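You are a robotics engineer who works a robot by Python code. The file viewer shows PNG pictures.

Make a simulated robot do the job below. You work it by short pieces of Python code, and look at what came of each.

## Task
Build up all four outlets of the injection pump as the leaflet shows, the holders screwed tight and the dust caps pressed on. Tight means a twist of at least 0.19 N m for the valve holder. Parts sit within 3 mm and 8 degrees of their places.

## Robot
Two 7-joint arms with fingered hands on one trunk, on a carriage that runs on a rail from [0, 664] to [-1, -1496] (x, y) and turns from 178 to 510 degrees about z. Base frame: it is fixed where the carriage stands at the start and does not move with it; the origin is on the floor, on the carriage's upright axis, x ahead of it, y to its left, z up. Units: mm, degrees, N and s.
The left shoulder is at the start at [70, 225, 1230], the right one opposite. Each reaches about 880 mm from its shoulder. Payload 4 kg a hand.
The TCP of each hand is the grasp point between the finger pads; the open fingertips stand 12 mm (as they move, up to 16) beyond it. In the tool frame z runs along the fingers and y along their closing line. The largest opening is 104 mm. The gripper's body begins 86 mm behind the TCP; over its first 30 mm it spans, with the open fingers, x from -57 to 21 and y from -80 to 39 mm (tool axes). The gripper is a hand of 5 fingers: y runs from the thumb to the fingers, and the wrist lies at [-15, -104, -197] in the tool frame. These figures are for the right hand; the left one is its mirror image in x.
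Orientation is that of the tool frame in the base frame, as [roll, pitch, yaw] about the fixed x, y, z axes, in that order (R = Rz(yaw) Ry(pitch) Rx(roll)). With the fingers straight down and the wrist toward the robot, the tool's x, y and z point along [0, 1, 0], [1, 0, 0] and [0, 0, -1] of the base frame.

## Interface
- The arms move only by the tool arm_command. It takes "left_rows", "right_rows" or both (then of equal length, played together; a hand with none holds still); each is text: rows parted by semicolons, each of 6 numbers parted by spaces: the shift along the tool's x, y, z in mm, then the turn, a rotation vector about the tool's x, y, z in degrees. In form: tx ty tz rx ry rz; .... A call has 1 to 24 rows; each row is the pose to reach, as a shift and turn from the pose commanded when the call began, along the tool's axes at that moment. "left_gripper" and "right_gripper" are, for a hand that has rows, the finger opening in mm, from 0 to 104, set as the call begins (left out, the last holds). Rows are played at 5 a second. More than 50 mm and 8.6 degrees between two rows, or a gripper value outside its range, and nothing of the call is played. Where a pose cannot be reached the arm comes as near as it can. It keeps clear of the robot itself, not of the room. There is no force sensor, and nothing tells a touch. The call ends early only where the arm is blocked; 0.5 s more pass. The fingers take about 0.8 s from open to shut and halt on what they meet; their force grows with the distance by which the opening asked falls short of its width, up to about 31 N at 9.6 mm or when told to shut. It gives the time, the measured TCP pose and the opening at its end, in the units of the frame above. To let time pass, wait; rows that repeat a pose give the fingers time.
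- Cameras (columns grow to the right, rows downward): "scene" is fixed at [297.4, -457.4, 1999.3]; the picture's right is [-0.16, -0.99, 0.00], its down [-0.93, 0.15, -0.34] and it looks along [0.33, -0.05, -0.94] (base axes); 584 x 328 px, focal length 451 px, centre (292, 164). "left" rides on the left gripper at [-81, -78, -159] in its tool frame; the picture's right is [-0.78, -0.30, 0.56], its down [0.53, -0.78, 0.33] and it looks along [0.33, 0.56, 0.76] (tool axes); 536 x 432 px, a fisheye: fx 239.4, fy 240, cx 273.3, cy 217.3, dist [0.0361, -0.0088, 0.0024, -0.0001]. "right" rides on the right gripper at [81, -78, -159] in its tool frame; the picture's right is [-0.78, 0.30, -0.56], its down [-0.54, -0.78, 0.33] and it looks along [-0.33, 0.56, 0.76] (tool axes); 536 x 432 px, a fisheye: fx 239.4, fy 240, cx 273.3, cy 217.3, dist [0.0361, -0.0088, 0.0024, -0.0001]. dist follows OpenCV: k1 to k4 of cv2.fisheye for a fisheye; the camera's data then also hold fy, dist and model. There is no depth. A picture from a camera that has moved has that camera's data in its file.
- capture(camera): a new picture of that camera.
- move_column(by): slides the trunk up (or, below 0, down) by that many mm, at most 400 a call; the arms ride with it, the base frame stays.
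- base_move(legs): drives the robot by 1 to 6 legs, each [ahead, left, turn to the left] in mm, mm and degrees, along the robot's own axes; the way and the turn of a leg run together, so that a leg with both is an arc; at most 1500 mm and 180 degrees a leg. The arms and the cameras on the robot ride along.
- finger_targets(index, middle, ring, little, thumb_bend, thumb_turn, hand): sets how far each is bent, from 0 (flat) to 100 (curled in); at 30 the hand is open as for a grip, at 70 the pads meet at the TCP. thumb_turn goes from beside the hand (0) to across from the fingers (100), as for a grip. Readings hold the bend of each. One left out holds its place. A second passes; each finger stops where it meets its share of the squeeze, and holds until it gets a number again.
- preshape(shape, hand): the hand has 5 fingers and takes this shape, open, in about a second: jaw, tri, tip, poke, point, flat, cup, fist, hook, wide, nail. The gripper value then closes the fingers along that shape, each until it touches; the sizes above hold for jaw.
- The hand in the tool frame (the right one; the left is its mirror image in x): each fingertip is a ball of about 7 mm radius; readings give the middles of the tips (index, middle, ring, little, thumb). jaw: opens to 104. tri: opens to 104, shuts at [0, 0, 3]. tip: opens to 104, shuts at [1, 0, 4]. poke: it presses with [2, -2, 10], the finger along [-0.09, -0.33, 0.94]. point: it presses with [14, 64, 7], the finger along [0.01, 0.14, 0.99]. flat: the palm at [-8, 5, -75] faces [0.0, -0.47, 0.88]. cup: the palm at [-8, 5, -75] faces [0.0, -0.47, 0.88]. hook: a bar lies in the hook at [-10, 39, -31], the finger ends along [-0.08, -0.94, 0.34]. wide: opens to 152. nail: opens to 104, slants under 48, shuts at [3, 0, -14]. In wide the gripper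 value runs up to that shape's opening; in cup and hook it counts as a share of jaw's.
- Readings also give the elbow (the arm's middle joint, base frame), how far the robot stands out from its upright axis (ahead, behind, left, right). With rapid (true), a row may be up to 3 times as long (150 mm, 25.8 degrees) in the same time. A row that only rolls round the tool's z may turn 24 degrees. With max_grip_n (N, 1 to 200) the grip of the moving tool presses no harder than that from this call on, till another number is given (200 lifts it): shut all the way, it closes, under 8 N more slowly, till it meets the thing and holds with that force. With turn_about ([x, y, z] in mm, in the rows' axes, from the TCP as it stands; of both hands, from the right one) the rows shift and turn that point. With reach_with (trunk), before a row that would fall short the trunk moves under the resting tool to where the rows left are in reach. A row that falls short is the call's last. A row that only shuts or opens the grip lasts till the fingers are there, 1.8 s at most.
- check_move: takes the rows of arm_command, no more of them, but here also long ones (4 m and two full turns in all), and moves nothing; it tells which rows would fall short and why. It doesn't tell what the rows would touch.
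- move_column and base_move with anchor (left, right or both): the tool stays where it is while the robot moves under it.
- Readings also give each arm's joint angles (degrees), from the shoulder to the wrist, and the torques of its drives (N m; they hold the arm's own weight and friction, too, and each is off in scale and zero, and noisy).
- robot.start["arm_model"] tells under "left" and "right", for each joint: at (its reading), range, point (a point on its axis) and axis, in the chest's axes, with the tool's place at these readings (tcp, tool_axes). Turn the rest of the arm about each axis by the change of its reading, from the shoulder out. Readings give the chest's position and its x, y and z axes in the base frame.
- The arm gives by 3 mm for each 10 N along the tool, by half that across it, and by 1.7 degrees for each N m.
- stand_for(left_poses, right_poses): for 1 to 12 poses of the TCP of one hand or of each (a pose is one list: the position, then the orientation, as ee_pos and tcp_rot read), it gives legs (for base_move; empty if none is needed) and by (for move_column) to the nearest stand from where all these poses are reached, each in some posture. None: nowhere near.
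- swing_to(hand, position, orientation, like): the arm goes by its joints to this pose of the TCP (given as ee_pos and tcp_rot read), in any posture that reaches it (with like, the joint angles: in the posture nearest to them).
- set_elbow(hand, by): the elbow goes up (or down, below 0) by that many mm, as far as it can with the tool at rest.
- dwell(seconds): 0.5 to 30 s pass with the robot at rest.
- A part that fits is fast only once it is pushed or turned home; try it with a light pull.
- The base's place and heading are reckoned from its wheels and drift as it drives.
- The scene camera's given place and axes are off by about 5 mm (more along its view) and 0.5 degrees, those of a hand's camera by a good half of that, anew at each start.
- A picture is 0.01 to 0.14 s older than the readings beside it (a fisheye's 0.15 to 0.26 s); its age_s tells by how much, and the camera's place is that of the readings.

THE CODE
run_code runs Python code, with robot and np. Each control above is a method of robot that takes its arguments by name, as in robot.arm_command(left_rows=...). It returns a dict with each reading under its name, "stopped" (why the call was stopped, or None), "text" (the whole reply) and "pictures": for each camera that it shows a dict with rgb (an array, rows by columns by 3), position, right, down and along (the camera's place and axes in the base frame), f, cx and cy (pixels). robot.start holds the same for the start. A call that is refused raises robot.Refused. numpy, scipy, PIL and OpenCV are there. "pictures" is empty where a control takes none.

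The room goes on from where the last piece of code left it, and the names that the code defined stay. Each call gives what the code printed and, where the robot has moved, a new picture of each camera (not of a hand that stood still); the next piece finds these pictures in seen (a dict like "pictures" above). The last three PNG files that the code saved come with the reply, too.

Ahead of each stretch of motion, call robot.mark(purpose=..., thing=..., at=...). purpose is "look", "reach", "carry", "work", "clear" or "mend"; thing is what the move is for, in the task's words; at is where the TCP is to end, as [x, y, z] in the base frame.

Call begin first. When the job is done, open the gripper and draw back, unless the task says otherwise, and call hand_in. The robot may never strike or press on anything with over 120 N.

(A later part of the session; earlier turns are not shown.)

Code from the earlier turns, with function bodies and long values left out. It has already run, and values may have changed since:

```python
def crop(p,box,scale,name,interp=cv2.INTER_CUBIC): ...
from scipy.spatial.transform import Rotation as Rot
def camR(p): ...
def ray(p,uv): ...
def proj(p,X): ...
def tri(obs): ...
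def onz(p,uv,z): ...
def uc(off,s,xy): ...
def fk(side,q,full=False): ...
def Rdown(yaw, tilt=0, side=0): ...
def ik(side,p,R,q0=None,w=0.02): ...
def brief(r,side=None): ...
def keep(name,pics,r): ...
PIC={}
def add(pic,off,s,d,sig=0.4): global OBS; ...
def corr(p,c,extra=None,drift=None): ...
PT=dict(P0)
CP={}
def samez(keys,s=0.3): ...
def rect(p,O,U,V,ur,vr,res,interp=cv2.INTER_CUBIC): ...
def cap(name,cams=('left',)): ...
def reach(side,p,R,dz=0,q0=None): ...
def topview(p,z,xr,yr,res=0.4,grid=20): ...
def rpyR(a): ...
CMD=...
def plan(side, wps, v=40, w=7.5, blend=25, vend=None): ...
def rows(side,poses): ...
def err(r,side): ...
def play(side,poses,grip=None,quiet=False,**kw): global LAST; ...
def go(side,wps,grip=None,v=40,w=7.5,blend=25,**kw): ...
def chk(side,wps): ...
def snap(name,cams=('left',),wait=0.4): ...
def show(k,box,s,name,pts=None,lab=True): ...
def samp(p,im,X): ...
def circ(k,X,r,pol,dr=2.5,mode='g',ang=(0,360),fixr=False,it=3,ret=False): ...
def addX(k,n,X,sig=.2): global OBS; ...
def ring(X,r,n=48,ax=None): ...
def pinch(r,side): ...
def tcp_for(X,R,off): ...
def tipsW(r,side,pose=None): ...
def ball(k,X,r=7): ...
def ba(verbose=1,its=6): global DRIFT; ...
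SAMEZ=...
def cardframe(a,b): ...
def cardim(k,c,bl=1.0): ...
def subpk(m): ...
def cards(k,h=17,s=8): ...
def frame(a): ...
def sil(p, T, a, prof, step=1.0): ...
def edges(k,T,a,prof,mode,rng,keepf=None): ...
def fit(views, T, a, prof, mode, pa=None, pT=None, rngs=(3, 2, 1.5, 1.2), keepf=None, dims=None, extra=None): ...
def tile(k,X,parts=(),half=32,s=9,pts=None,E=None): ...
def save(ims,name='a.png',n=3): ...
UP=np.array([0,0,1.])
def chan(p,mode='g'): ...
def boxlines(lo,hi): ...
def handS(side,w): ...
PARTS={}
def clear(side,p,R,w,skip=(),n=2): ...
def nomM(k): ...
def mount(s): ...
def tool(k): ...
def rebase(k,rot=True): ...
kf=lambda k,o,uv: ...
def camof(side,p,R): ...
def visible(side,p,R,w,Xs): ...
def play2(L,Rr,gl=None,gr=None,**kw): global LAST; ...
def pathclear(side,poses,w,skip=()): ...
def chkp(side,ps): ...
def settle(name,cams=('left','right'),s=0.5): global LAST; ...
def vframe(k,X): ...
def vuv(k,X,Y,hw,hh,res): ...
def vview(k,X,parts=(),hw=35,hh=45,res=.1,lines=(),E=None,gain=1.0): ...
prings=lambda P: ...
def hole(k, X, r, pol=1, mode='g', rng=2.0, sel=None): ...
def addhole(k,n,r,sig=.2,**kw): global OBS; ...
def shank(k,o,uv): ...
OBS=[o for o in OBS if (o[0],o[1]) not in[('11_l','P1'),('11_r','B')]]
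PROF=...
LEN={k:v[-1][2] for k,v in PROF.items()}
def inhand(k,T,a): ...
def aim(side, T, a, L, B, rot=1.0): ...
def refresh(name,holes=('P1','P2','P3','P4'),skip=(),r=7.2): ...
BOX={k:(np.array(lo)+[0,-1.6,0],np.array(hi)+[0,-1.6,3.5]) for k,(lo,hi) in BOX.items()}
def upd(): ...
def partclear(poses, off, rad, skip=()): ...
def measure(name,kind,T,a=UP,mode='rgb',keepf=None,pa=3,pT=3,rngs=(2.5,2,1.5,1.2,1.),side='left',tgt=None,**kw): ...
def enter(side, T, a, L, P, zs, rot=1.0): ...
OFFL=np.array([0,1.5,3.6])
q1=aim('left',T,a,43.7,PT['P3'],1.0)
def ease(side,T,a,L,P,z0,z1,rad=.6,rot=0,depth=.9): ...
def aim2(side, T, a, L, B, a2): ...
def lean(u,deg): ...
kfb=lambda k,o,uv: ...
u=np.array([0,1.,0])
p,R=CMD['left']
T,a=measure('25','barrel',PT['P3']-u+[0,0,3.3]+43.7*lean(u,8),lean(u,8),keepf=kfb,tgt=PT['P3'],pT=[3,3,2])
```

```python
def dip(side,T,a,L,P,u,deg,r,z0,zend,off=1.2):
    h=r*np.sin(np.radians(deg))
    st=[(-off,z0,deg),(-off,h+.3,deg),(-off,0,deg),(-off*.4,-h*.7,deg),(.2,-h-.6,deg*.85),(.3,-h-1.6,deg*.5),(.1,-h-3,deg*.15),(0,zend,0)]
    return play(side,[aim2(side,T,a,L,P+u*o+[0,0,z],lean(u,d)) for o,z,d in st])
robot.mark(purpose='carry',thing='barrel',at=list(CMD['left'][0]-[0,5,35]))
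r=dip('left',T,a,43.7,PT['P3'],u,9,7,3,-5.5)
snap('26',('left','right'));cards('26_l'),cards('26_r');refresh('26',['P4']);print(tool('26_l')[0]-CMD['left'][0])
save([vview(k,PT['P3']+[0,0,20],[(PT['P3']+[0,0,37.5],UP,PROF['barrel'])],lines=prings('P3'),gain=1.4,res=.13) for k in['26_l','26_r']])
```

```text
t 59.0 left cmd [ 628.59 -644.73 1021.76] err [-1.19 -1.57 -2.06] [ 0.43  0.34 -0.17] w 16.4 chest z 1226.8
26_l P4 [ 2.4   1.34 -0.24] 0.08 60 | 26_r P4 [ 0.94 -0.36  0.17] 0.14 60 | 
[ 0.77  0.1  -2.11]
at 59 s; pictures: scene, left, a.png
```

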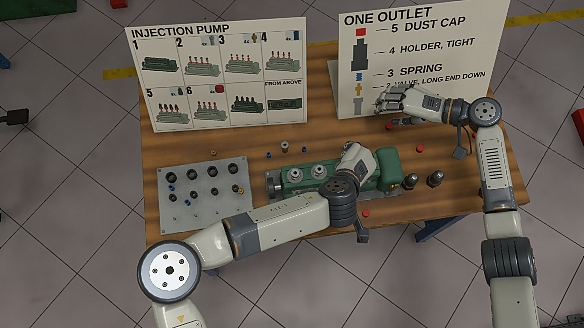

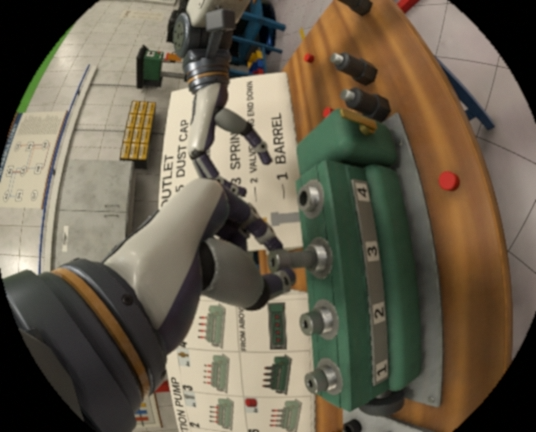

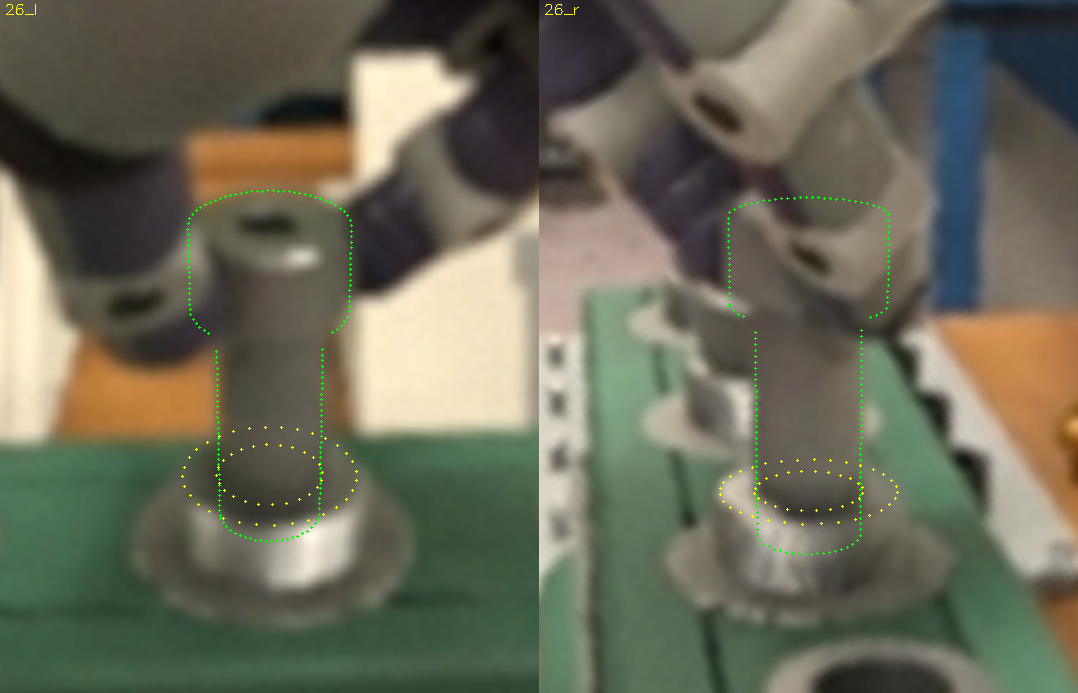

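```python
p,R=CMD['left']
r=play('left',[(p+[0,0,-z],R) for z in (5,12,18,23,25.8)])
robot.mark(purpose='clear',thing='barrel',at=list(CMD['left'][0]))
r=play('left',[CMD['left']],grip=31)
PARTS['P3']=(*PT['P3'][:2],11.8,PT['P3'][2]+11.7)
CMD['left']=(CMD['left'][0]+[.4,0,-1.5],CMD['left'][1])
RB=Rdown(-58,0,10);gB=tcp_for(PT['B']-[0,0,5.8],RB,OFFL);p,R=CMD['left']
PL=plan('left',[(p+[0,0,30],R,16),([gB[0]-6,gB[1]-4,1030],Rdown(-58,0,12),35),(gB+[0,0,28],RB,35),(gB,RB,12)],blend=20)
print(len(PL),[clear('left',p,R,30,(),1)[0][:2] for p,R in PL])
if chkp('left',PL):
    robot.mark(purpose='reach',thing='barrel',at=list(gB))
    r=play('left',PL);snap('27',('left','right'));print(cards('27_l'),cards('27_r'));addhole('27_l','B',3.7,.3);ba(0)
    p,R=tool('27_l');print(p-CMD['left'][0],R.T@(PT['B']-[0,0,5.8]-p)-OFFL)
    save([vview(k,PT['B']-[0,0,10],[(PT['B'],UP,PROF['barrel'])],gain=1.4,res=.16) for k in['27_l','27_r']]+[vview('27_r',PT['P3']+[0,0,5],[(PT['P3']+[0,0,11.7],UP,PROF['barrel'][:1])],gain=1.4,res=.16)])
```

```text
t 60.5 left cmd [ 628.59 -644.73  995.96] err [-0.49 -0.27 -1.46] [ 0.24  0.14 -0.14] w 16.4 chest z 1221.9
t 61.8 left cmd [ 628.59 -644.73  995.96] err [-0.89  0.73 -2.46] [ 0.47  0.25 -0.07] w 31.4 chest z 1222.0
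13 [(2.8, 'P3'), (12.6, 'P3'), (18.5, 'P2'), (23.4, 'P2'), (43.8, 'P1'), (56.9, 'P1'), (69.9, 'upper'), (59.5, 'upper'), (45.9, 'B'), (17.0, 'B'), (7.4, 'B'), (2.9, 'B'), (2.9, 'B')]
every row is in reach
t 64.8 left cmd [ 740.2  -520.13  901.62] err [-1.3   0.03 -0.32] [ 0.27 -0.07 -0.16] w 31.5 chest z 1221.9
19 17
27_l B [ 0.94  0.   -0.47] 0.05 60 | [-1.1   0.7   1.09] [0.34 1.07 1.27]
at 65 s; pictures: scene, left, a.png
```

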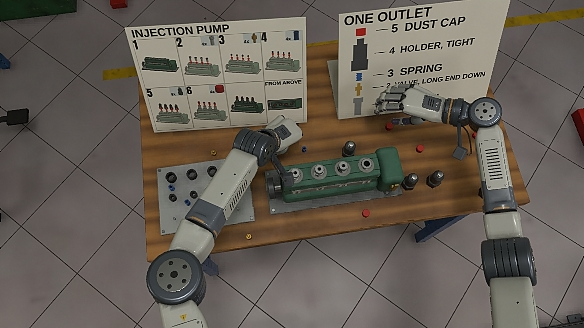

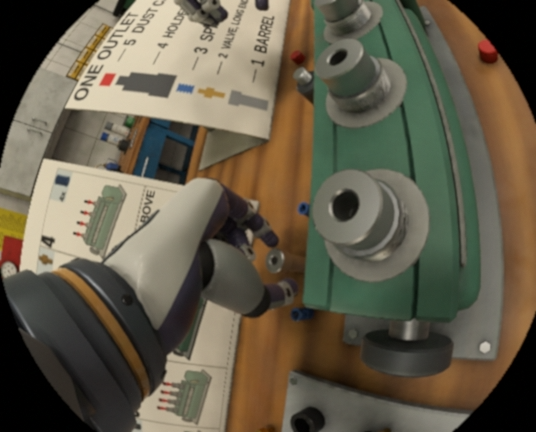

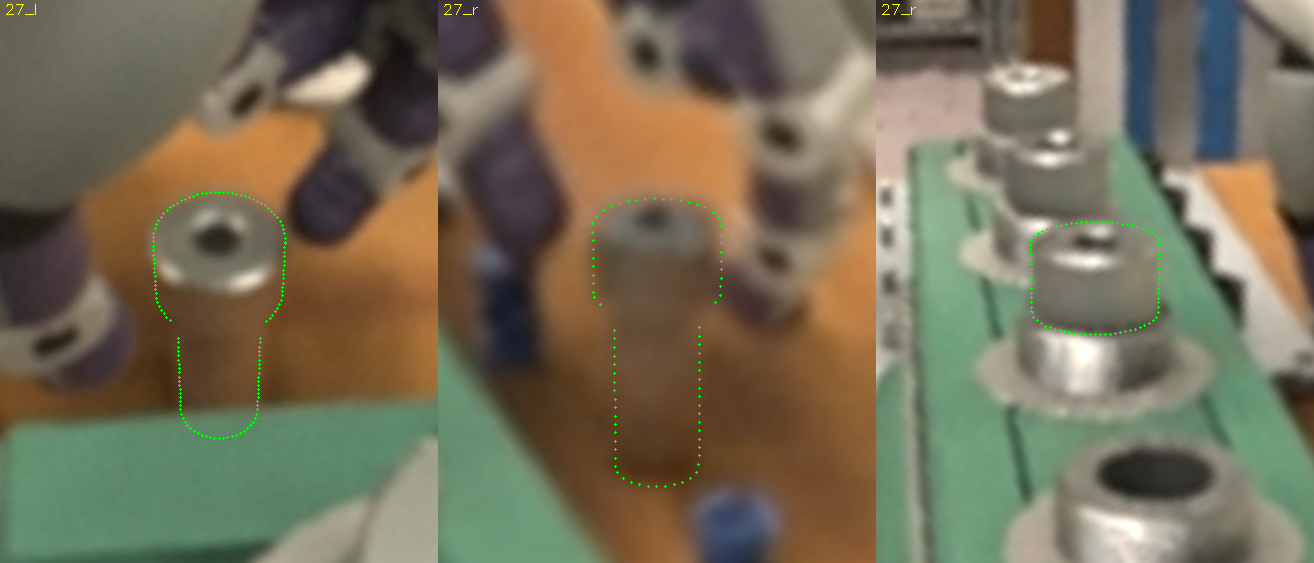

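```python
def handgap(poses,wl,other='right',wo=45):
    side='left' if other=='right' else 'right'
    So=handS(other,wo);Co=CMD[other][0]+So[:,:3]@CMD[other][1].T;Sl=handS(side,wl)
    return round(min((np.linalg.norm((p+Sl[:,:3]@R.T)[:,None]-Co[None],axis=2)-Sl[:,3][:,None]-So[:,3][None]).min() for p,R in poses),1)
def leanR(u,deg):return Rot.from_rotvec(np.cross(UP,u)*np.radians(deg)).as_matrix()
def hover(P,R,below,gap,u,deg,off=1.2,OFF=None):
    # tool pose with the part's lower end (below = from the pinch) over P, leaning toward u
    R2=leanR(u,deg)@R;return tcp_for(P-off*u+[0,0,gap]+below*lean(u,deg),R2,OFFL if OFF is None else OFF),R2
rebase('27_l');gB=tcp_for(PT['B']-[0,0,5.8],RB,OFFL)
r=play('left',[(gB,RB)]*2,grip=0,max_grip_n=15);print(r['left_fingertips'])
del PARTS['B']
hov,RI=hover(PT['P4'],Rdown(-68,0,10),37.5,6,u,9)
PL=plan('left',[(gB+[0,0,25],RB,15),(gB+[-5,-5,150],RB,40),(hov+[12,20,26],RI),(hov+[0,0,10],RI,20),(hov,RI,8)],blend=25)
print(len(PL),pathclear('left',PL,20),partclear(PL,37.9,7),handgap(PL,20))
robot.mark(purpose='carry',thing='barrel',at=list(hov-[0,5,37]))
if r['left_gripper_width']>12 and handgap(PL,20)>20 and chkp('left',PL):
    r=play('left',PL);print(r['left_fingertips']);print(settle('28'))
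```

```text
rebase 27_l [-1.1   0.7   1.09] [ 0.46 -0.17 -0.18]
t 65.7 left cmd [ 740.16 -520.    901.52] err [-0.16 -1.4  -0.62] [-0.17 -0.1  -0.13] w 11.6 chest z 1221.9
[[-0.4, 16.1, 4.6], [9.0, -3.8, -47.8], [25.3, -7.1, -56.5], [36.0, -8.2, -63.0], [-0.1, -14.9, 4.6]]
13 (26.8, 'S3', 7, 0) [(33.4, 'S3'), (33.5, 'S3'), (34.3, 'S3'), (60.8, 'lower'), (63.1, 'lower'), (53.8, 'upper'), (39.0, 'upper'), (36.1, 'P3'), (18.3, 'P3'), (18.8, 'P3'), (16.4, 'P4'), (8.7, 'P4'), (4.8, 'P4')] 98.0
at 66 s; pictures: scene, left
```

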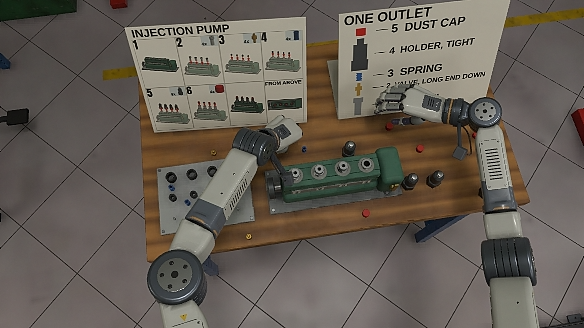

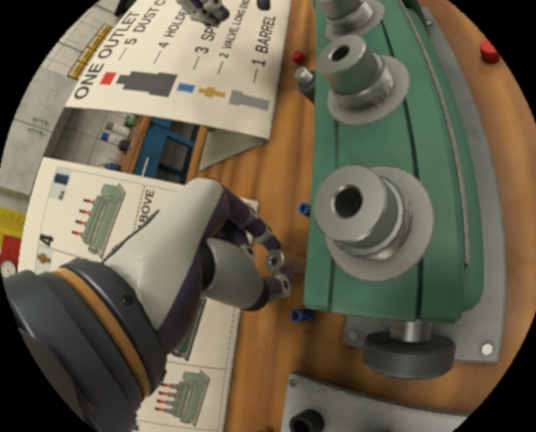

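```python
if chkp('left',PL):
    r=play('left',PL);print(r['left_fingertips']);print(settle('28'))
    for i in '1234':PT['B'+i]=PT['P'+i]+[0,0,11.7]
    for k in ['28_l','28_r']:
        for n in['B2','B3']:print(k,n,hole(k,PT[n],3.7))
    ba(0)
    p,R=tool('28_l')
    T,a=measure('28','barrel',p+R@OFFL+6*lean(u,9),lean(u,9),keepf=kfb,tgt=PT['P4'],pT=[3,3,2])
    save([vview(k,PT['P4']+[0,0,15],[(T,a,PROF['barrel'])],hw=26,hh=36,res=.08,lines=prings('P4'),gain=1.5,E=fit.E) for k in['28_l','28_r']],n=2)
```

```text
every row is in reach
t 68.8 left cmd [ 629.23 -696.76 1031.56] err [ 1.77 -1.14 -1.36] [-0.18  0.4  -0.11] w 15.4 chest z 1224.2
[[-2.1, 14.6, 4.7], [8.7, -1.9, -58.8], [24.5, -5.4, -64.4], [36.7, -5.9, -70.5], [-0.9, -14.7, 2.4]]
[7, 16]
28_l B2 (array([293.24, 391.69]), array([-0.79,  0.56, -0.35]), np.float64(0.04561358578761221), np.int64(60))
28_l B3 (array([298.39, 327.4 ]), array([-0.42,  0.65, -0.34]), np.float64(0.11590074029221545), np.int64(60))
28_r B2 None
28_r B3 (array([133.98, 128.04]), array([-0.04, -1.2 , -0.08]), np.float64(0.08593654373577264), np.int64(37))
tilt [-0.01  6.98] end-target [ 2.69 -3.35 -0.01] sd [0.3  0.66 0.41 1.05 0.56 1.   0.07] dr [0.   0.59] inhand [-0.24  4.47  2.47] [ 0.16  0.03 -0.99] tool-cmd [ 2.07 -0.02 -1.26]
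at 69 s; pictures: scene, left, a.png
```

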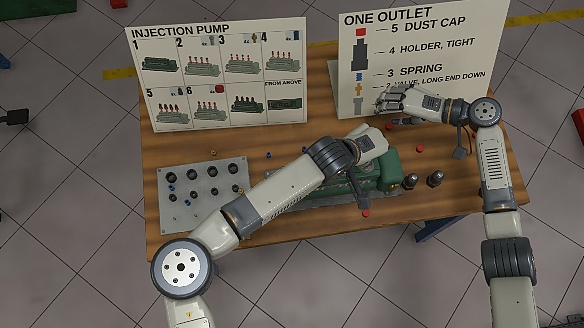

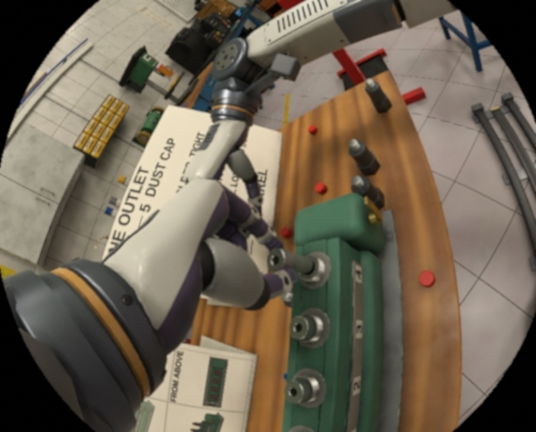

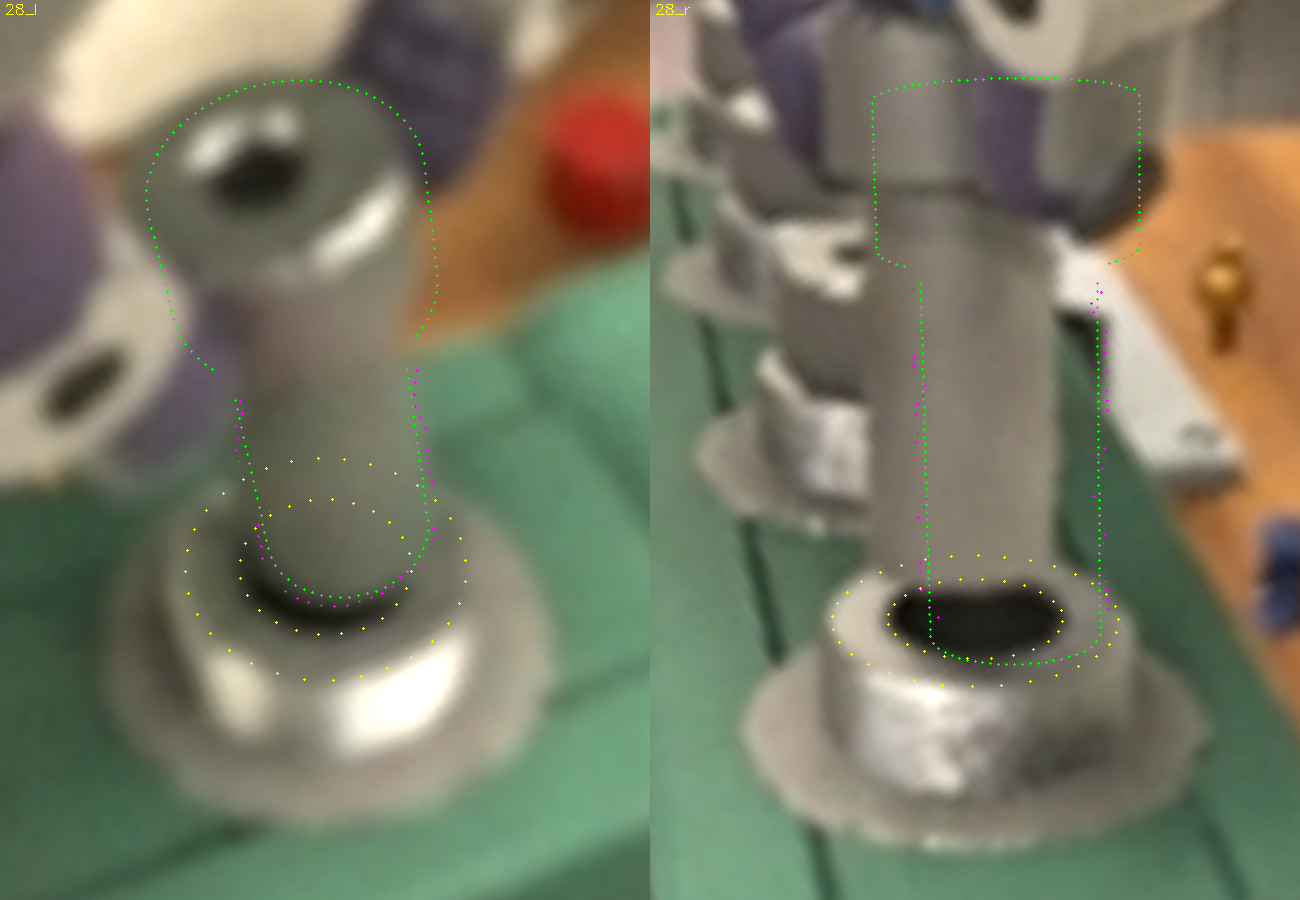

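```python
for i in '1234':PT['W'+i]=PT['P'+i]-[0,0,12.3]
for k in ['4_l','27_l','25_l','28_l','28_r']:
    for i in '1234':
        uv=proj(CP[k],PT['W'+i])
        if 25<uv[1]<407 and np.hypot(*(uv-[273,217]))<240:
            X,r_,e,c=circ(k,PT['W'+i],18.5,1,2.5,'green');print(k,i,X-PT['W'+i],'%.2f %.2f %d'%(r_,e,c))
```

```text
4_l 1 [ 0.42 -0.42  0.  ] 19.91 0.26 60
4_l 2 [ 0.38 -0.87  0.  ] 20.04 0.22 60
4_l 3 [ 0.25 -1.61  0.  ] 19.91 0.23 60
27_l 1 [ 0.85 -0.11  0.  ] 20.21 0.06 46
27_l 2 [ 0.71 -2.04  0.  ] 20.30 0.12 48
25_l 1 [2.92 1.64 0.  ] 20.13 0.18 49
25_l 2 [2.75 0.36 0.  ] 20.03 0.24 50
25_l 3 [ 3.38 -0.56  0.  ] 20.39 0.37 50
25_l 4 [ 3.08 -1.86  0.  ] 20.22 0.22 51
28_l 2 [1.78 0.96 0.  ] 20.25 0.22 50
28_l 3 [ 1.81 -0.1   0.  ] 20.15 0.19 49
28_l 4 [ 1.59 -0.8   0.  ] 19.99 0.32 52
28_r 1 [0.48 5.26 0.  ] 19.50 0.30 25
28_r 2 [0.22 4.91 0.  ] 19.53 0.30 29
28_r 3 [0.78 5.36 0.  ] 20.33 0.33 35
28_r 4 [0.98 4.24 0.  ] 20.40 0.31 47
at 69 s; pictures: none, as the robot has not moved
```

```python
for i in '1234':PT['W'+i]=PT['P'+i]-[0,0,14.1]
SAMEZ.append((['W1','W2','W3','W4'],.1))
def occluded(k,X):
    # is X hidden by the camera's own hand?
    s=PIC[k]['cam'];p,R=tool(k);S_=handS(s,20)[:-2];C=p+S_[:,:3]@R.T-CP[k]['position'];D=np.atleast_2d(X)-CP[k]['position'];dd=np.linalg.norm(D,axis=1);dc=np.linalg.norm(C,axis=1)
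    ang=np.arccos(np.clip((D/dd[:,None])@(C/dc[:,None]).T,-1,1))-np.arcsin(np.clip((S_[:,3]+2)/dc,0,1))
    return ((ang<0)&(dc[None]<dd[:,None])).any(1)
def washers(k,quiet=True):
    global OBS
    n_=0
    for i in '1234':
        X=PT['W'+i];rg=ring(X,20.1,60)[:-1];uv=proj(CP[k],rg)
        ok=(uv[:,1]>6)&(uv[:,1]<426)&(np.hypot(*(uv-[273,217]).T)<256)&~occluded(k,rg)
        c=CP[k]['position']
        for j in '1234':   # hidden behind a stack?
            x,y,r_,z=PARTS['P'+j];D=rg-c;t=np.clip(((np.array([x,y])-c[:2])@D[:,:2].T)/(D[:,:2]**2).sum(1),0,1);Q=c+t[:,None]*D
            ok&=~((np.hypot(Q[:,0]-x,Q[:,1]-y)<r_+2.5)&(Q[:,2]<z+50)&(t<1))
        if ok.sum()<30 or c[2]-X[2]<50:continue
        h=hole(k,X,20.1,1,'green',2.5,sel=lambda n:ok)
        if h is None or h[2]>.22 or abs(h[1][2])>.5:continue
        OBS=[o for o in OBS if not(o[0]==k and o[1]=='W'+i)]+[(k,'W'+i,h[0],.15)];n_+=1
        if not quiet:print(k,i,h[1],'%.2f %d'%h[2:])
    return n_
for k in ['3_l','4_l','11_r','12_r','14_r','15_l','15_r','17_r','18_l','18_r','21_l','23_l','23_r','25_l','25_r','26_l','27_l','27_r','28_l','28_r']:print(k,washers(k),end=' ')
ba(1);print({k:PT[k] for k in ['P1','W1','P2','W2','P3','W3','P4','W4']})
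T,a=measure('28','barrel',PT['P4']+[-1.2,-1.3,5.2]+43.7*lean(u,8),lean(u,8),keepf=kfb,tgt=PT['P4'],pT=[3,3,2])
save([vview(k,PT['P4']+[0,0,15],[(T,a,PROF['barrel'])],hw=26,hh=36,res=.08,lines=prings('P4'),gain=1.5,E=fit.E) for k in['28_l','28_r']],n=2)
```

```text
3_l 3 4_l 2 11_r 0 12_r 0 14_r 0 15_l 2 15_r 0 17_r 0 18_l 2 18_r 0 21_l 2 23_l 2 23_r 0 25_l 1 25_r 0 26_l 0 27_l 0 27_r 0 28_l 2 28_r 0 left [-0.5  -0.74 -6.51  0.13  0.23 -0.02] +- [0.39 0.32 0.44 0.04 0.03 0.04]
right [ 1.37  0.48 -3.55  0.35  0.34 -0.06] +- [0.55 0.53 0.51 0.04 0.05 0.04]
scene [ 3.06 -1.34 -1.07  0.02  0.52 -0.12] +- [1.34 1.74 1.19 0.09 0.06 0.05]
26_l 16 med 0.33 [ 0.83 -0.6   0.81 -0.57  0.01  0.06] []
26_r 15 med 0.04 [-0.28  0.42 -0.77  0.01  0.02  0.03] []
27_l 20 med 0.07 [-0.21  0.34  0.89  0.01 -0.03  0.06] []
27_r 17 med 0.04 [-0.05  0.57 -0.44  0.    0.02  0.02] []
28_l 9 med 0.06 [-0.92  0.01 -0.37 -0.    0.01  0.  ] []
28_r 16 med 0.04 [-0.13  0.71 -0.67  0.01  0.04  0.03] []
{'P1': array([ 630.39, -529.32,  985.12]), 'W1': array([ 630.36, -529.36,  971.04]), 'P2': array([ 630.45, -587.32,  985.1 ]), 'W2': array([ 630.26, -587.2 ,  975.23]), 'P3': array([ 630.45, -645.19,  985.14]), 'W3': array([ 630.14, -645.31,  975.24]), 'P4': array([ 630.51, -703.16,  985.12]), 'W4': array([ 630.59, -703.33,  975.2 ])}
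tilt [1.34 5.93] end-target [-1.42 -1.41  5.06] sd [0.26 0.71 0.36 1.13 0.47 1.   0.06] dr [0.   0.53] inhand [-1.82  3.09 -3.27] [ 0.17  0.06 -0.98] tool-cmd [ 1.9  -0.04 -1.39]
at 69 s; pictures: a.png
```

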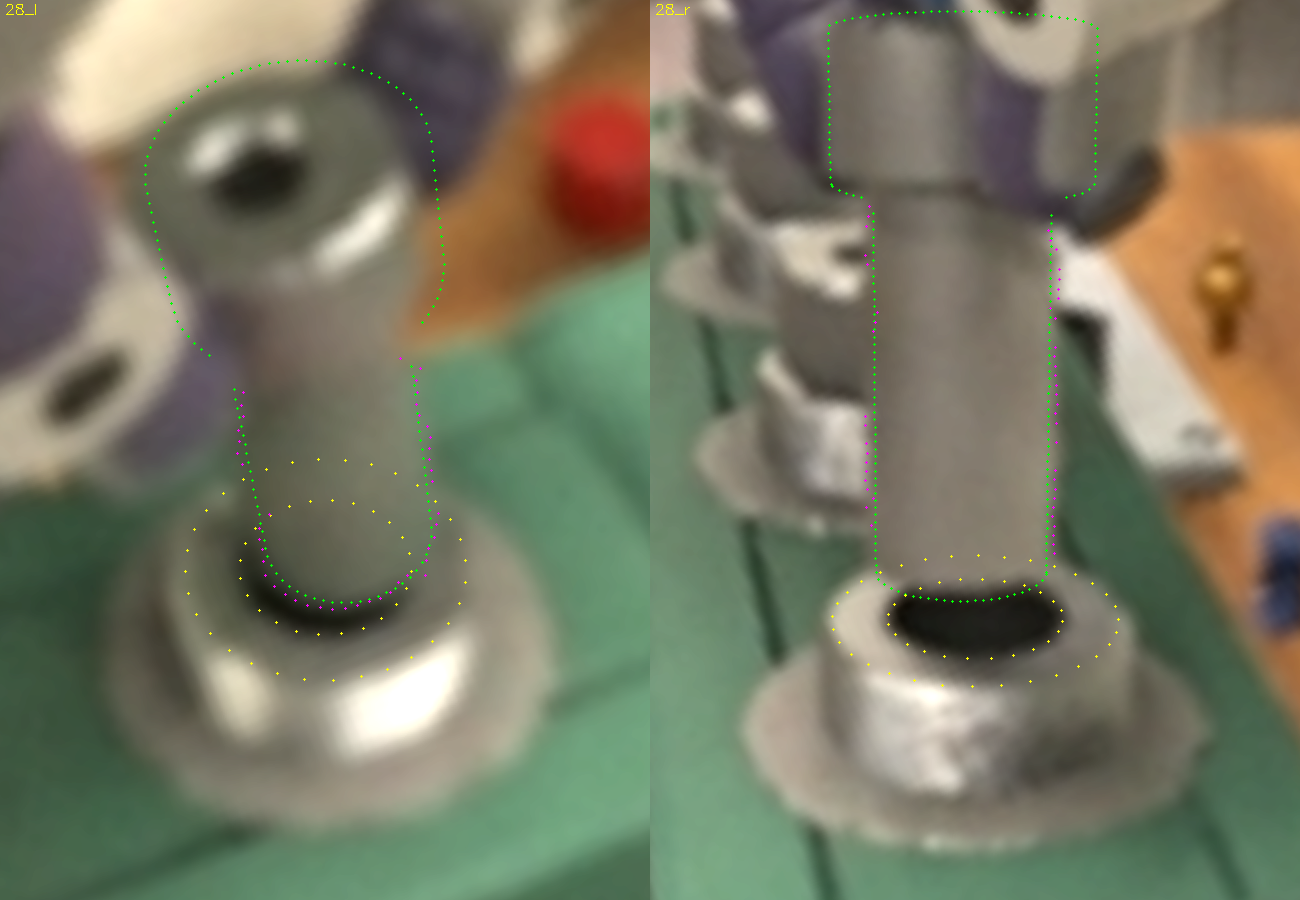

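```python
OBS=[o for o in OBS if o[1][0]!='W' and o[0] not in('9_l','13_l','16_l','19_l','22_l','24_l','26_l','13_r','16_r','19_r','22_r','24_r','26_r','20_r','21_r')]
for i in '1234':PT['W'+i]=PT['P'+i]-[0,0,9.9]
for k in ['3_l','4_l','11_r','12_r','14_r','15_l','15_r','17_r','18_l','18_r','21_l','23_l','23_r','25_l','25_r','27_l','27_r','28_l','28_r']:print(k,washers(k),end=' ')
ba(1);print({k:PT[k] for k in ['P1','W1','P2','W2','P3','W3','P4','W4']})
T,a=measure('28','barrel',T+[0,0,.6],a,keepf=kfb,tgt=PT['P4'],pT=[3,3,.6])
r=dip('left',T,a,43.7,PT['P4'],u,8,7,3.5,-5.5)
snap('29',('left','right'));cards('29_l'),cards('29_r');washers('29_l');ba(0);print(tool('29_l')[0]-CMD['left'][0])
save([vview(k,PT['P4']+[0,0,20],[(PT['P4']+[0,0,37.5],UP,PROF['barrel'])],lines=prings('P4'),gain=1.4,res=.13) for k in['29_l','29_r']])
OBS=[o for o in OBS if o[0][:2]!='29']
```

```text
3_l 3 4_l 2 11_r 1 12_r 0 14_r 0 15_l 2 15_r 0 17_r 0 18_l 3 18_r 0 21_l 3 23_l 2 23_r 0 25_l 2 25_r 0 27_l 0 27_r 1 28_l 3 28_r 1 left [-0.42 -0.6  -6.21  0.12  0.24  0.01] +- [0.42 0.34 0.47 0.04 0.04 0.04]
right [ 1.38  0.3  -3.56  0.32  0.32 -0.06] +- [0.59 0.55 0.55 0.05 0.05 0.05]
scene [ 2.84 -1.61 -0.84  0.    0.53 -0.12] +- [1.35 1.77 1.21 0.09 0.06 0.05]
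25_l 17 med 0.07 [ 0.38  1.14 -0.42 -0.05 -0.01  0.06] []
25_r 16 med 0.06 [ 0.11  0.78 -1.    0.01  0.02  0.04] []
27_l 20 med 0.08 [-0.32  0.36  1.03 -0.01 -0.03  0.06] []
27_r 18 med 0.04 [ 0.14  0.53 -0.68  0.02  0.02  0.03] []
28_l 10 med 0.08 [-0.92  0.05 -0.22 -0.03  0.01  0.02] [('W4', [-0.5, -0.0])]
28_r 17 med 0.06 [-0.15  0.68 -0.98  0.02  0.01  0.04] []
{'P1': array([ 630.44, -529.27,  985.05]), 'W1': array([ 630.34, -529.08,  974.98]), 'P2': array([ 630.49, -587.27,  985.04]), 'W2': array([ 630.34, -587.17,  974.97]), 'P3': array([ 630.48, -645.14,  985.08]), 'W3': array([ 630.27, -645.27,  975.  ]), 'P4': array([ 630.54, -703.12,  985.06]), 'W4': array([ 630.57, -703.27,  974.99])}
tilt [1.25 4.86] end-target [-1.5  -1.17  5.38] sd [0.26 0.7  0.3  1.11 0.47 1.   0.06] dr [0.   0.55] inhand [-2.13  3.59 -3.41] [ 0.16  0.08 -0.98] tool-cmd [ 1.9  -0.01 -1.23]
t 71.2 left cmd [ 629.83 -699.1  1021.17] err [ 2.57 -0.7  -1.77] [0.03 0.1  0.27] w 15.3 chest z 1224.2
[ 1.46 -0.46 -1.13]
at 71 s; pictures: scene, left, a.png
```

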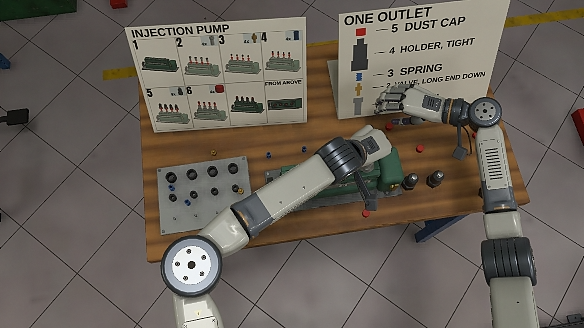

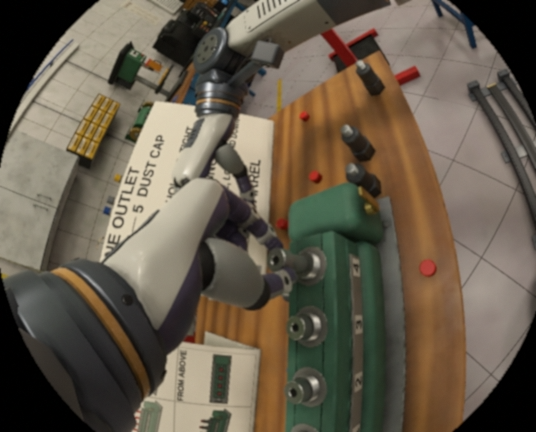

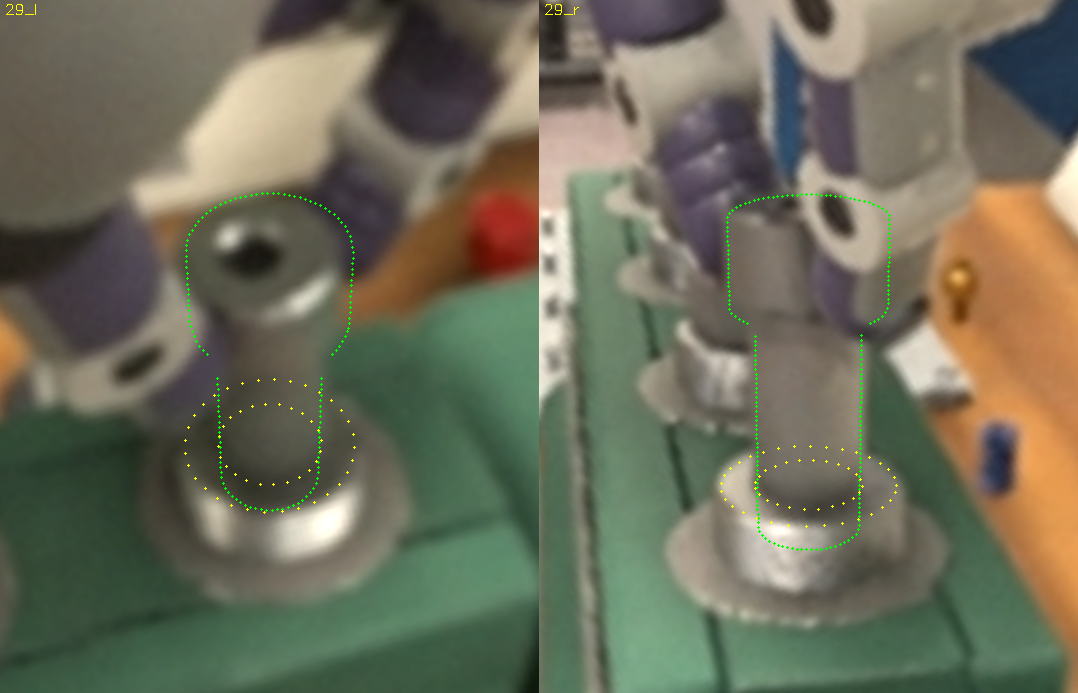

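```python
ba(0);ZT=PT['B'][2]-43.2;ZTR=PT['T1'][2];print(ZT,ZTR,[PT['U%d'%i][2] for i in (1,2,3,4)])
VV={'V1':['7_l','8_l','10_l','28_r','11_r'],'V2':['8_l','10_l','14_l','11_l','15_l'],'V3':['11_r','4_l','0_l','0_r','17_r'],'V4':['14_l','11_r','4_l','0_l','17_r']}
ims=[];VT={}
for n,ks in VV.items():
    T0=np.array([*PARTS[n][:2],(ZTR if n=='V2' else ZT)+31.2])
    T,a=fit(ks,T0,UP,PROF['valve'],'rgb',pa=.01,pT=[3,3,2],dims=True,rngs=(2,1.5,1.2,1));print(n,T,fit.sd[:3],fit.dr);VT[n]=T
    ims+=[vview(k,T-[0,0,15],[(T,a,PROF['valve'])],hw=15,hh=20,res=.11,gain=1.3) for k in ks]
save(ims,n=5)
```

```text
860.3583563819834 868.1417481060173 [np.float64(890.0234191623638), np.float64(889.7868074592891), np.float64(879.8978292932476), np.float64(878.444029419304)]
V1 [ 758.18 -331.58  891.01] [0.14 0.2  0.42] [ 0.19 -0.22 -0.27]
V2 [ 637.73 -390.53  901.8 ] [0.07 0.07 0.15] [-0.14 -0.01 -0.31]
V3 [ 525.75 -274.49  892.36] [0.19 0.37 0.48] [ 0.2  -0.4  -0.35]
V4 [ 520.52 -395.28  891.25] [0.12 0.14 0.31] [-0.69 -0.36 -0.46]
at 71 s; pictures: a.png
```

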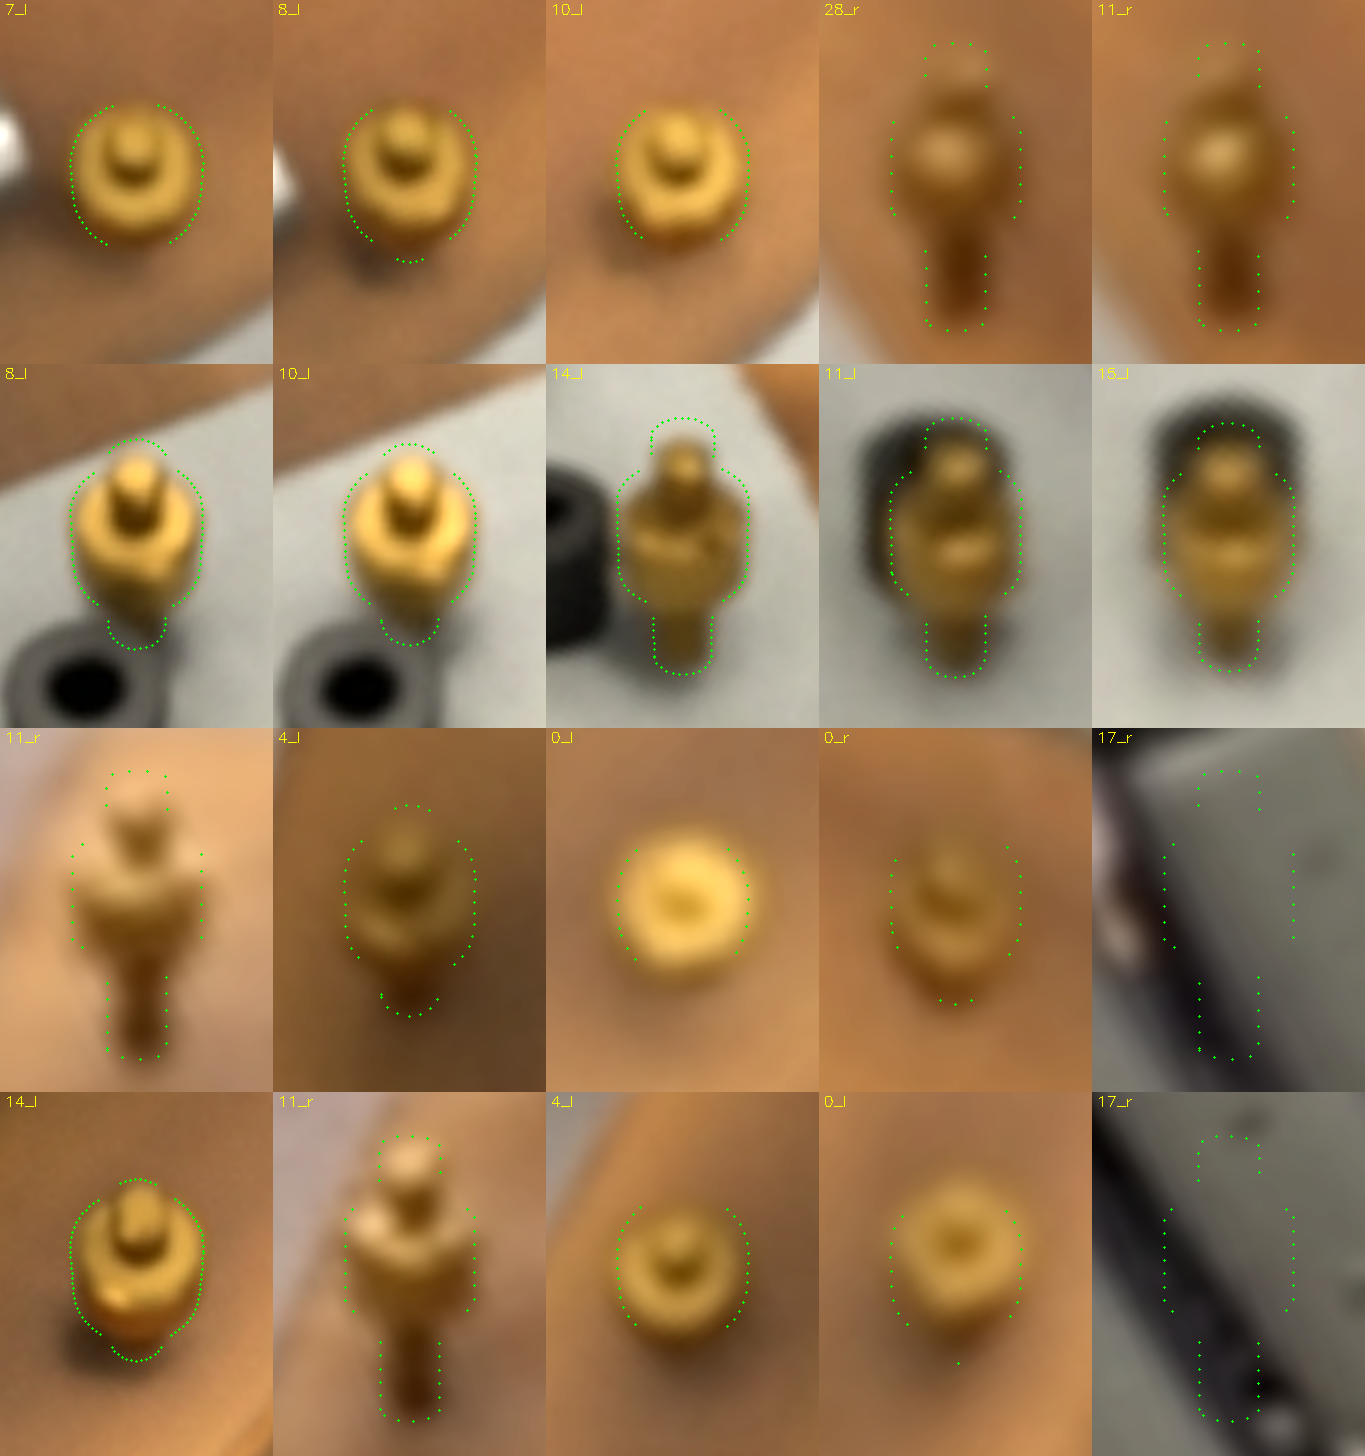

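```python
ZT=859.8;ZTR=870.4
PROF['valve']=[(3.05,0,8.2),(7.0,8.2,13.2),(6.2,13.2,15.2),(5.3,15.2,17.2),(3.05,17.2,30.3)];LEN['valve']=30.3
VV={'V1':['7_l','8_l','10_l','28_r','11_r'],'V2':['8_l','10_l','14_l','11_l','15_l'],'V3':['11_r','4_l','0_l','0_r'],'V4':['14_l','11_r','4_l','0_l']}
for n,ks in VV.items():
    T0=VT[n].copy();T0[2]=(ZTR if n=='V2' else ZT)+30.3
    T,a=fit(ks,T0,UP,PROF['valve'],'rgb',pa=.01,pT=[3,3,.5],dims=True,rngs=(1.5,1.2,1));print(n,T,fit.sd[:3],fit.dr);VT[n]=T
save([vview(k,VT[n]-[0,0,15],[(VT[n],UP,PROF['valve'])],hw=13,hh=20,res=.07,gain=1.3,lines=[ring(VT[n]-[0,0,8.2],7,30),ring(VT[n],3.05,14)]) for n,k in [('V2','14_l'),('V2','8_l'),('V2','10_l'),('V4','14_l'),('V4','11_r'),('V1','10_l'),('V2','11_l'),('V3','11_r')]],n=4)
for n in VT:PARTS[n]=(*VT[n][:2],7.1,VT[n][2])
for i,y in enumerate([-214,-269,-323.5,-378]):PARTS['sb%d'%i]=(706.5,y,13.7,886);PARTS['ss%d'%i]=(650.5,y,9.5,886);PARTS['sp%d'%i]=(595,y,3,881)
PARTS['P4']=(*PT['P4'][:2],11.8,PT['P4'][2]+11.7)
BOX['tray']=(np.array([561,-417,850]),np.array([740.5,-177,870.5]))
for n,cs in [('V1',[(0,0),(0,30),(-30,30),(-45,30),(-60,30),(-60,20)]),('V2',[(0,30),(-30,30),(-45,30),(-60,30),(-90,30),(20,20)]),('V3',[(-30,30),(-60,30),(-90,30)]),('V4',[(-30,30),(-60,30),(-90,30)])]:
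  for yaw,s in cs:
    R=Rdown(yaw,0,s);g=tcp_for(VT[n]-[0,0,11],R,OFFL);q,e=reach('left',g,R);print(n,yaw,s,clear('left',g,R,24,skip=[n],n=3),'%.0f'%e,np.round(q))
```

```text
V1 [ 758.53 -331.41  890.37] [0.17 0.15 0.37] [-0.03 -0.66  0.    0.    0.26]
V2 [ 638.29 -390.71  900.26] [0.09 0.09 0.2 ] [-0.72 -0.24  0.    0.   -0.06]
V3 [ 525.75 -273.8   890.12] [0.26 0.49 0.45] [0.18 0.2  0.   0.   0.05]
V4 [ 520.71 -395.95  890.58] [0.17 0.21 0.33] [-0.74 -0.64  0.    0.    0.13]
V1 0 0 [(1.5, 'tray', 7), (7.4, 'sb2', 8), (12.2, 'table', 0)] 0 [ 57.  24. -47.  56.  36. -60.  23.]
V1 0 30 [(0.2, 'upper', 38), (1.9, 'tray', 7), (9.0, 'sb2', 8)] 0 [ 63.  16. -63.  52.  14. -70.  30.]
V1 -30 30 [(1.9, 'tray', 7), (7.0, 'sb2', 8), (12.2, 'table', 0)] 0 [ 58.  28. -61.  65.  28. -53.   2.]
V1 -45 30 [(2.6, 'tray', 7), (8.4, 'sb2', 9), (12.2, 'table', 0)] 0 [ 57.  31. -60.  66.  43. -45. -20.]
V1 -60 30 [(4.9, 'tray', 7), (12.2, 'sb2', 9), (12.2, 'table', 0)] 0 [ 54.  30. -50.  62.  60. -46. -52.]
V1 -60 20 [(4.9, 'tray', 7), (12.2, 'table', 0), (15.9, 'sb2', 9)] 0 [ 56.  24. -40.  51.  64. -56. -60.]
V2 0 30 [(-2.0, 'ss3', 0), (11.4, 'tray', 0), (16.6, 'sp3', 7)] 0 [ 55.  24. -66.  87.  11. -93.  42.]
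V2 -30 30 [(5.3, 'ss3', 0), (11.4, 'tray', 0), (16.7, 'sp3', 7)] 0 [ 51.  35. -64.  97.  19. -71.  19.]
V2 -45 30 [(8.7, 'ss3', 0), (11.4, 'tray', 0), (18.6, 'sp3', 8)] 0 [ 50.  40. -63.  99.  28. -59.   5.]
V2 -60 30 [(5.8, 'ss3', 7), (11.4, 'tray', 0), (22.1, 'sp3', 8)] 0 [ 51.  44. -63.  97.  43. -48. -16.]
V2 -90 30 [(-1.8, 'ss3', 7), (11.4, 'tray', 0), (22.1, 'table', 0)] 0 [ 40.  37. -39.  86.  74. -59. -76.]
V2 20 20 [(-4.1, 'ss3', 0), (-1.4, 'P1', 38), (11.4, 'tray', 0)] 0 [ 54.  20. -60.  82.  13. -99.  57.]
V3 -30 30 [(12.0, 'table', 0), (14.6, 'tray', 0), (45.6, 'sp1', 0)] 0 [ 35.  61. -58. 120.  18. -64.  24.]
V3 -60 30 [(12.0, 'table', 0), (20.6, 'tray', 0), (53.5, 'sp1', 0)] 0 [ 40.  72. -64. 116.  45. -34. -13.]
V3 -90 30 [(12.0, 'table', 0), (28.0, 'tray', 7), (59.5, 'sp1', 7)] 0 [ 12.  54. -16. 104.  85. -60. -86.]
V4 -30 30 [(12.4, 'table', 0), (19.5, 'tray', 0), (54.7, 'sp3', 0)] 0 [ 42.  42. -66. 120.  11. -82.  29.]
V4 -60 30 [(12.4, 'table', 0), (25.6, 'tray', 0), (57.6, 'plate', 0)] 0 [ 42.  54. -65. 121.  28. -53.   2.]
V4 -90 30 [(12.4, 'table', 0), (33.0, 'tray', 7), (61.9, 'plate', 0)] 0 [ 36.  56. -54. 112.  71. -44. -58.]
at 71 s; pictures: a.png
```

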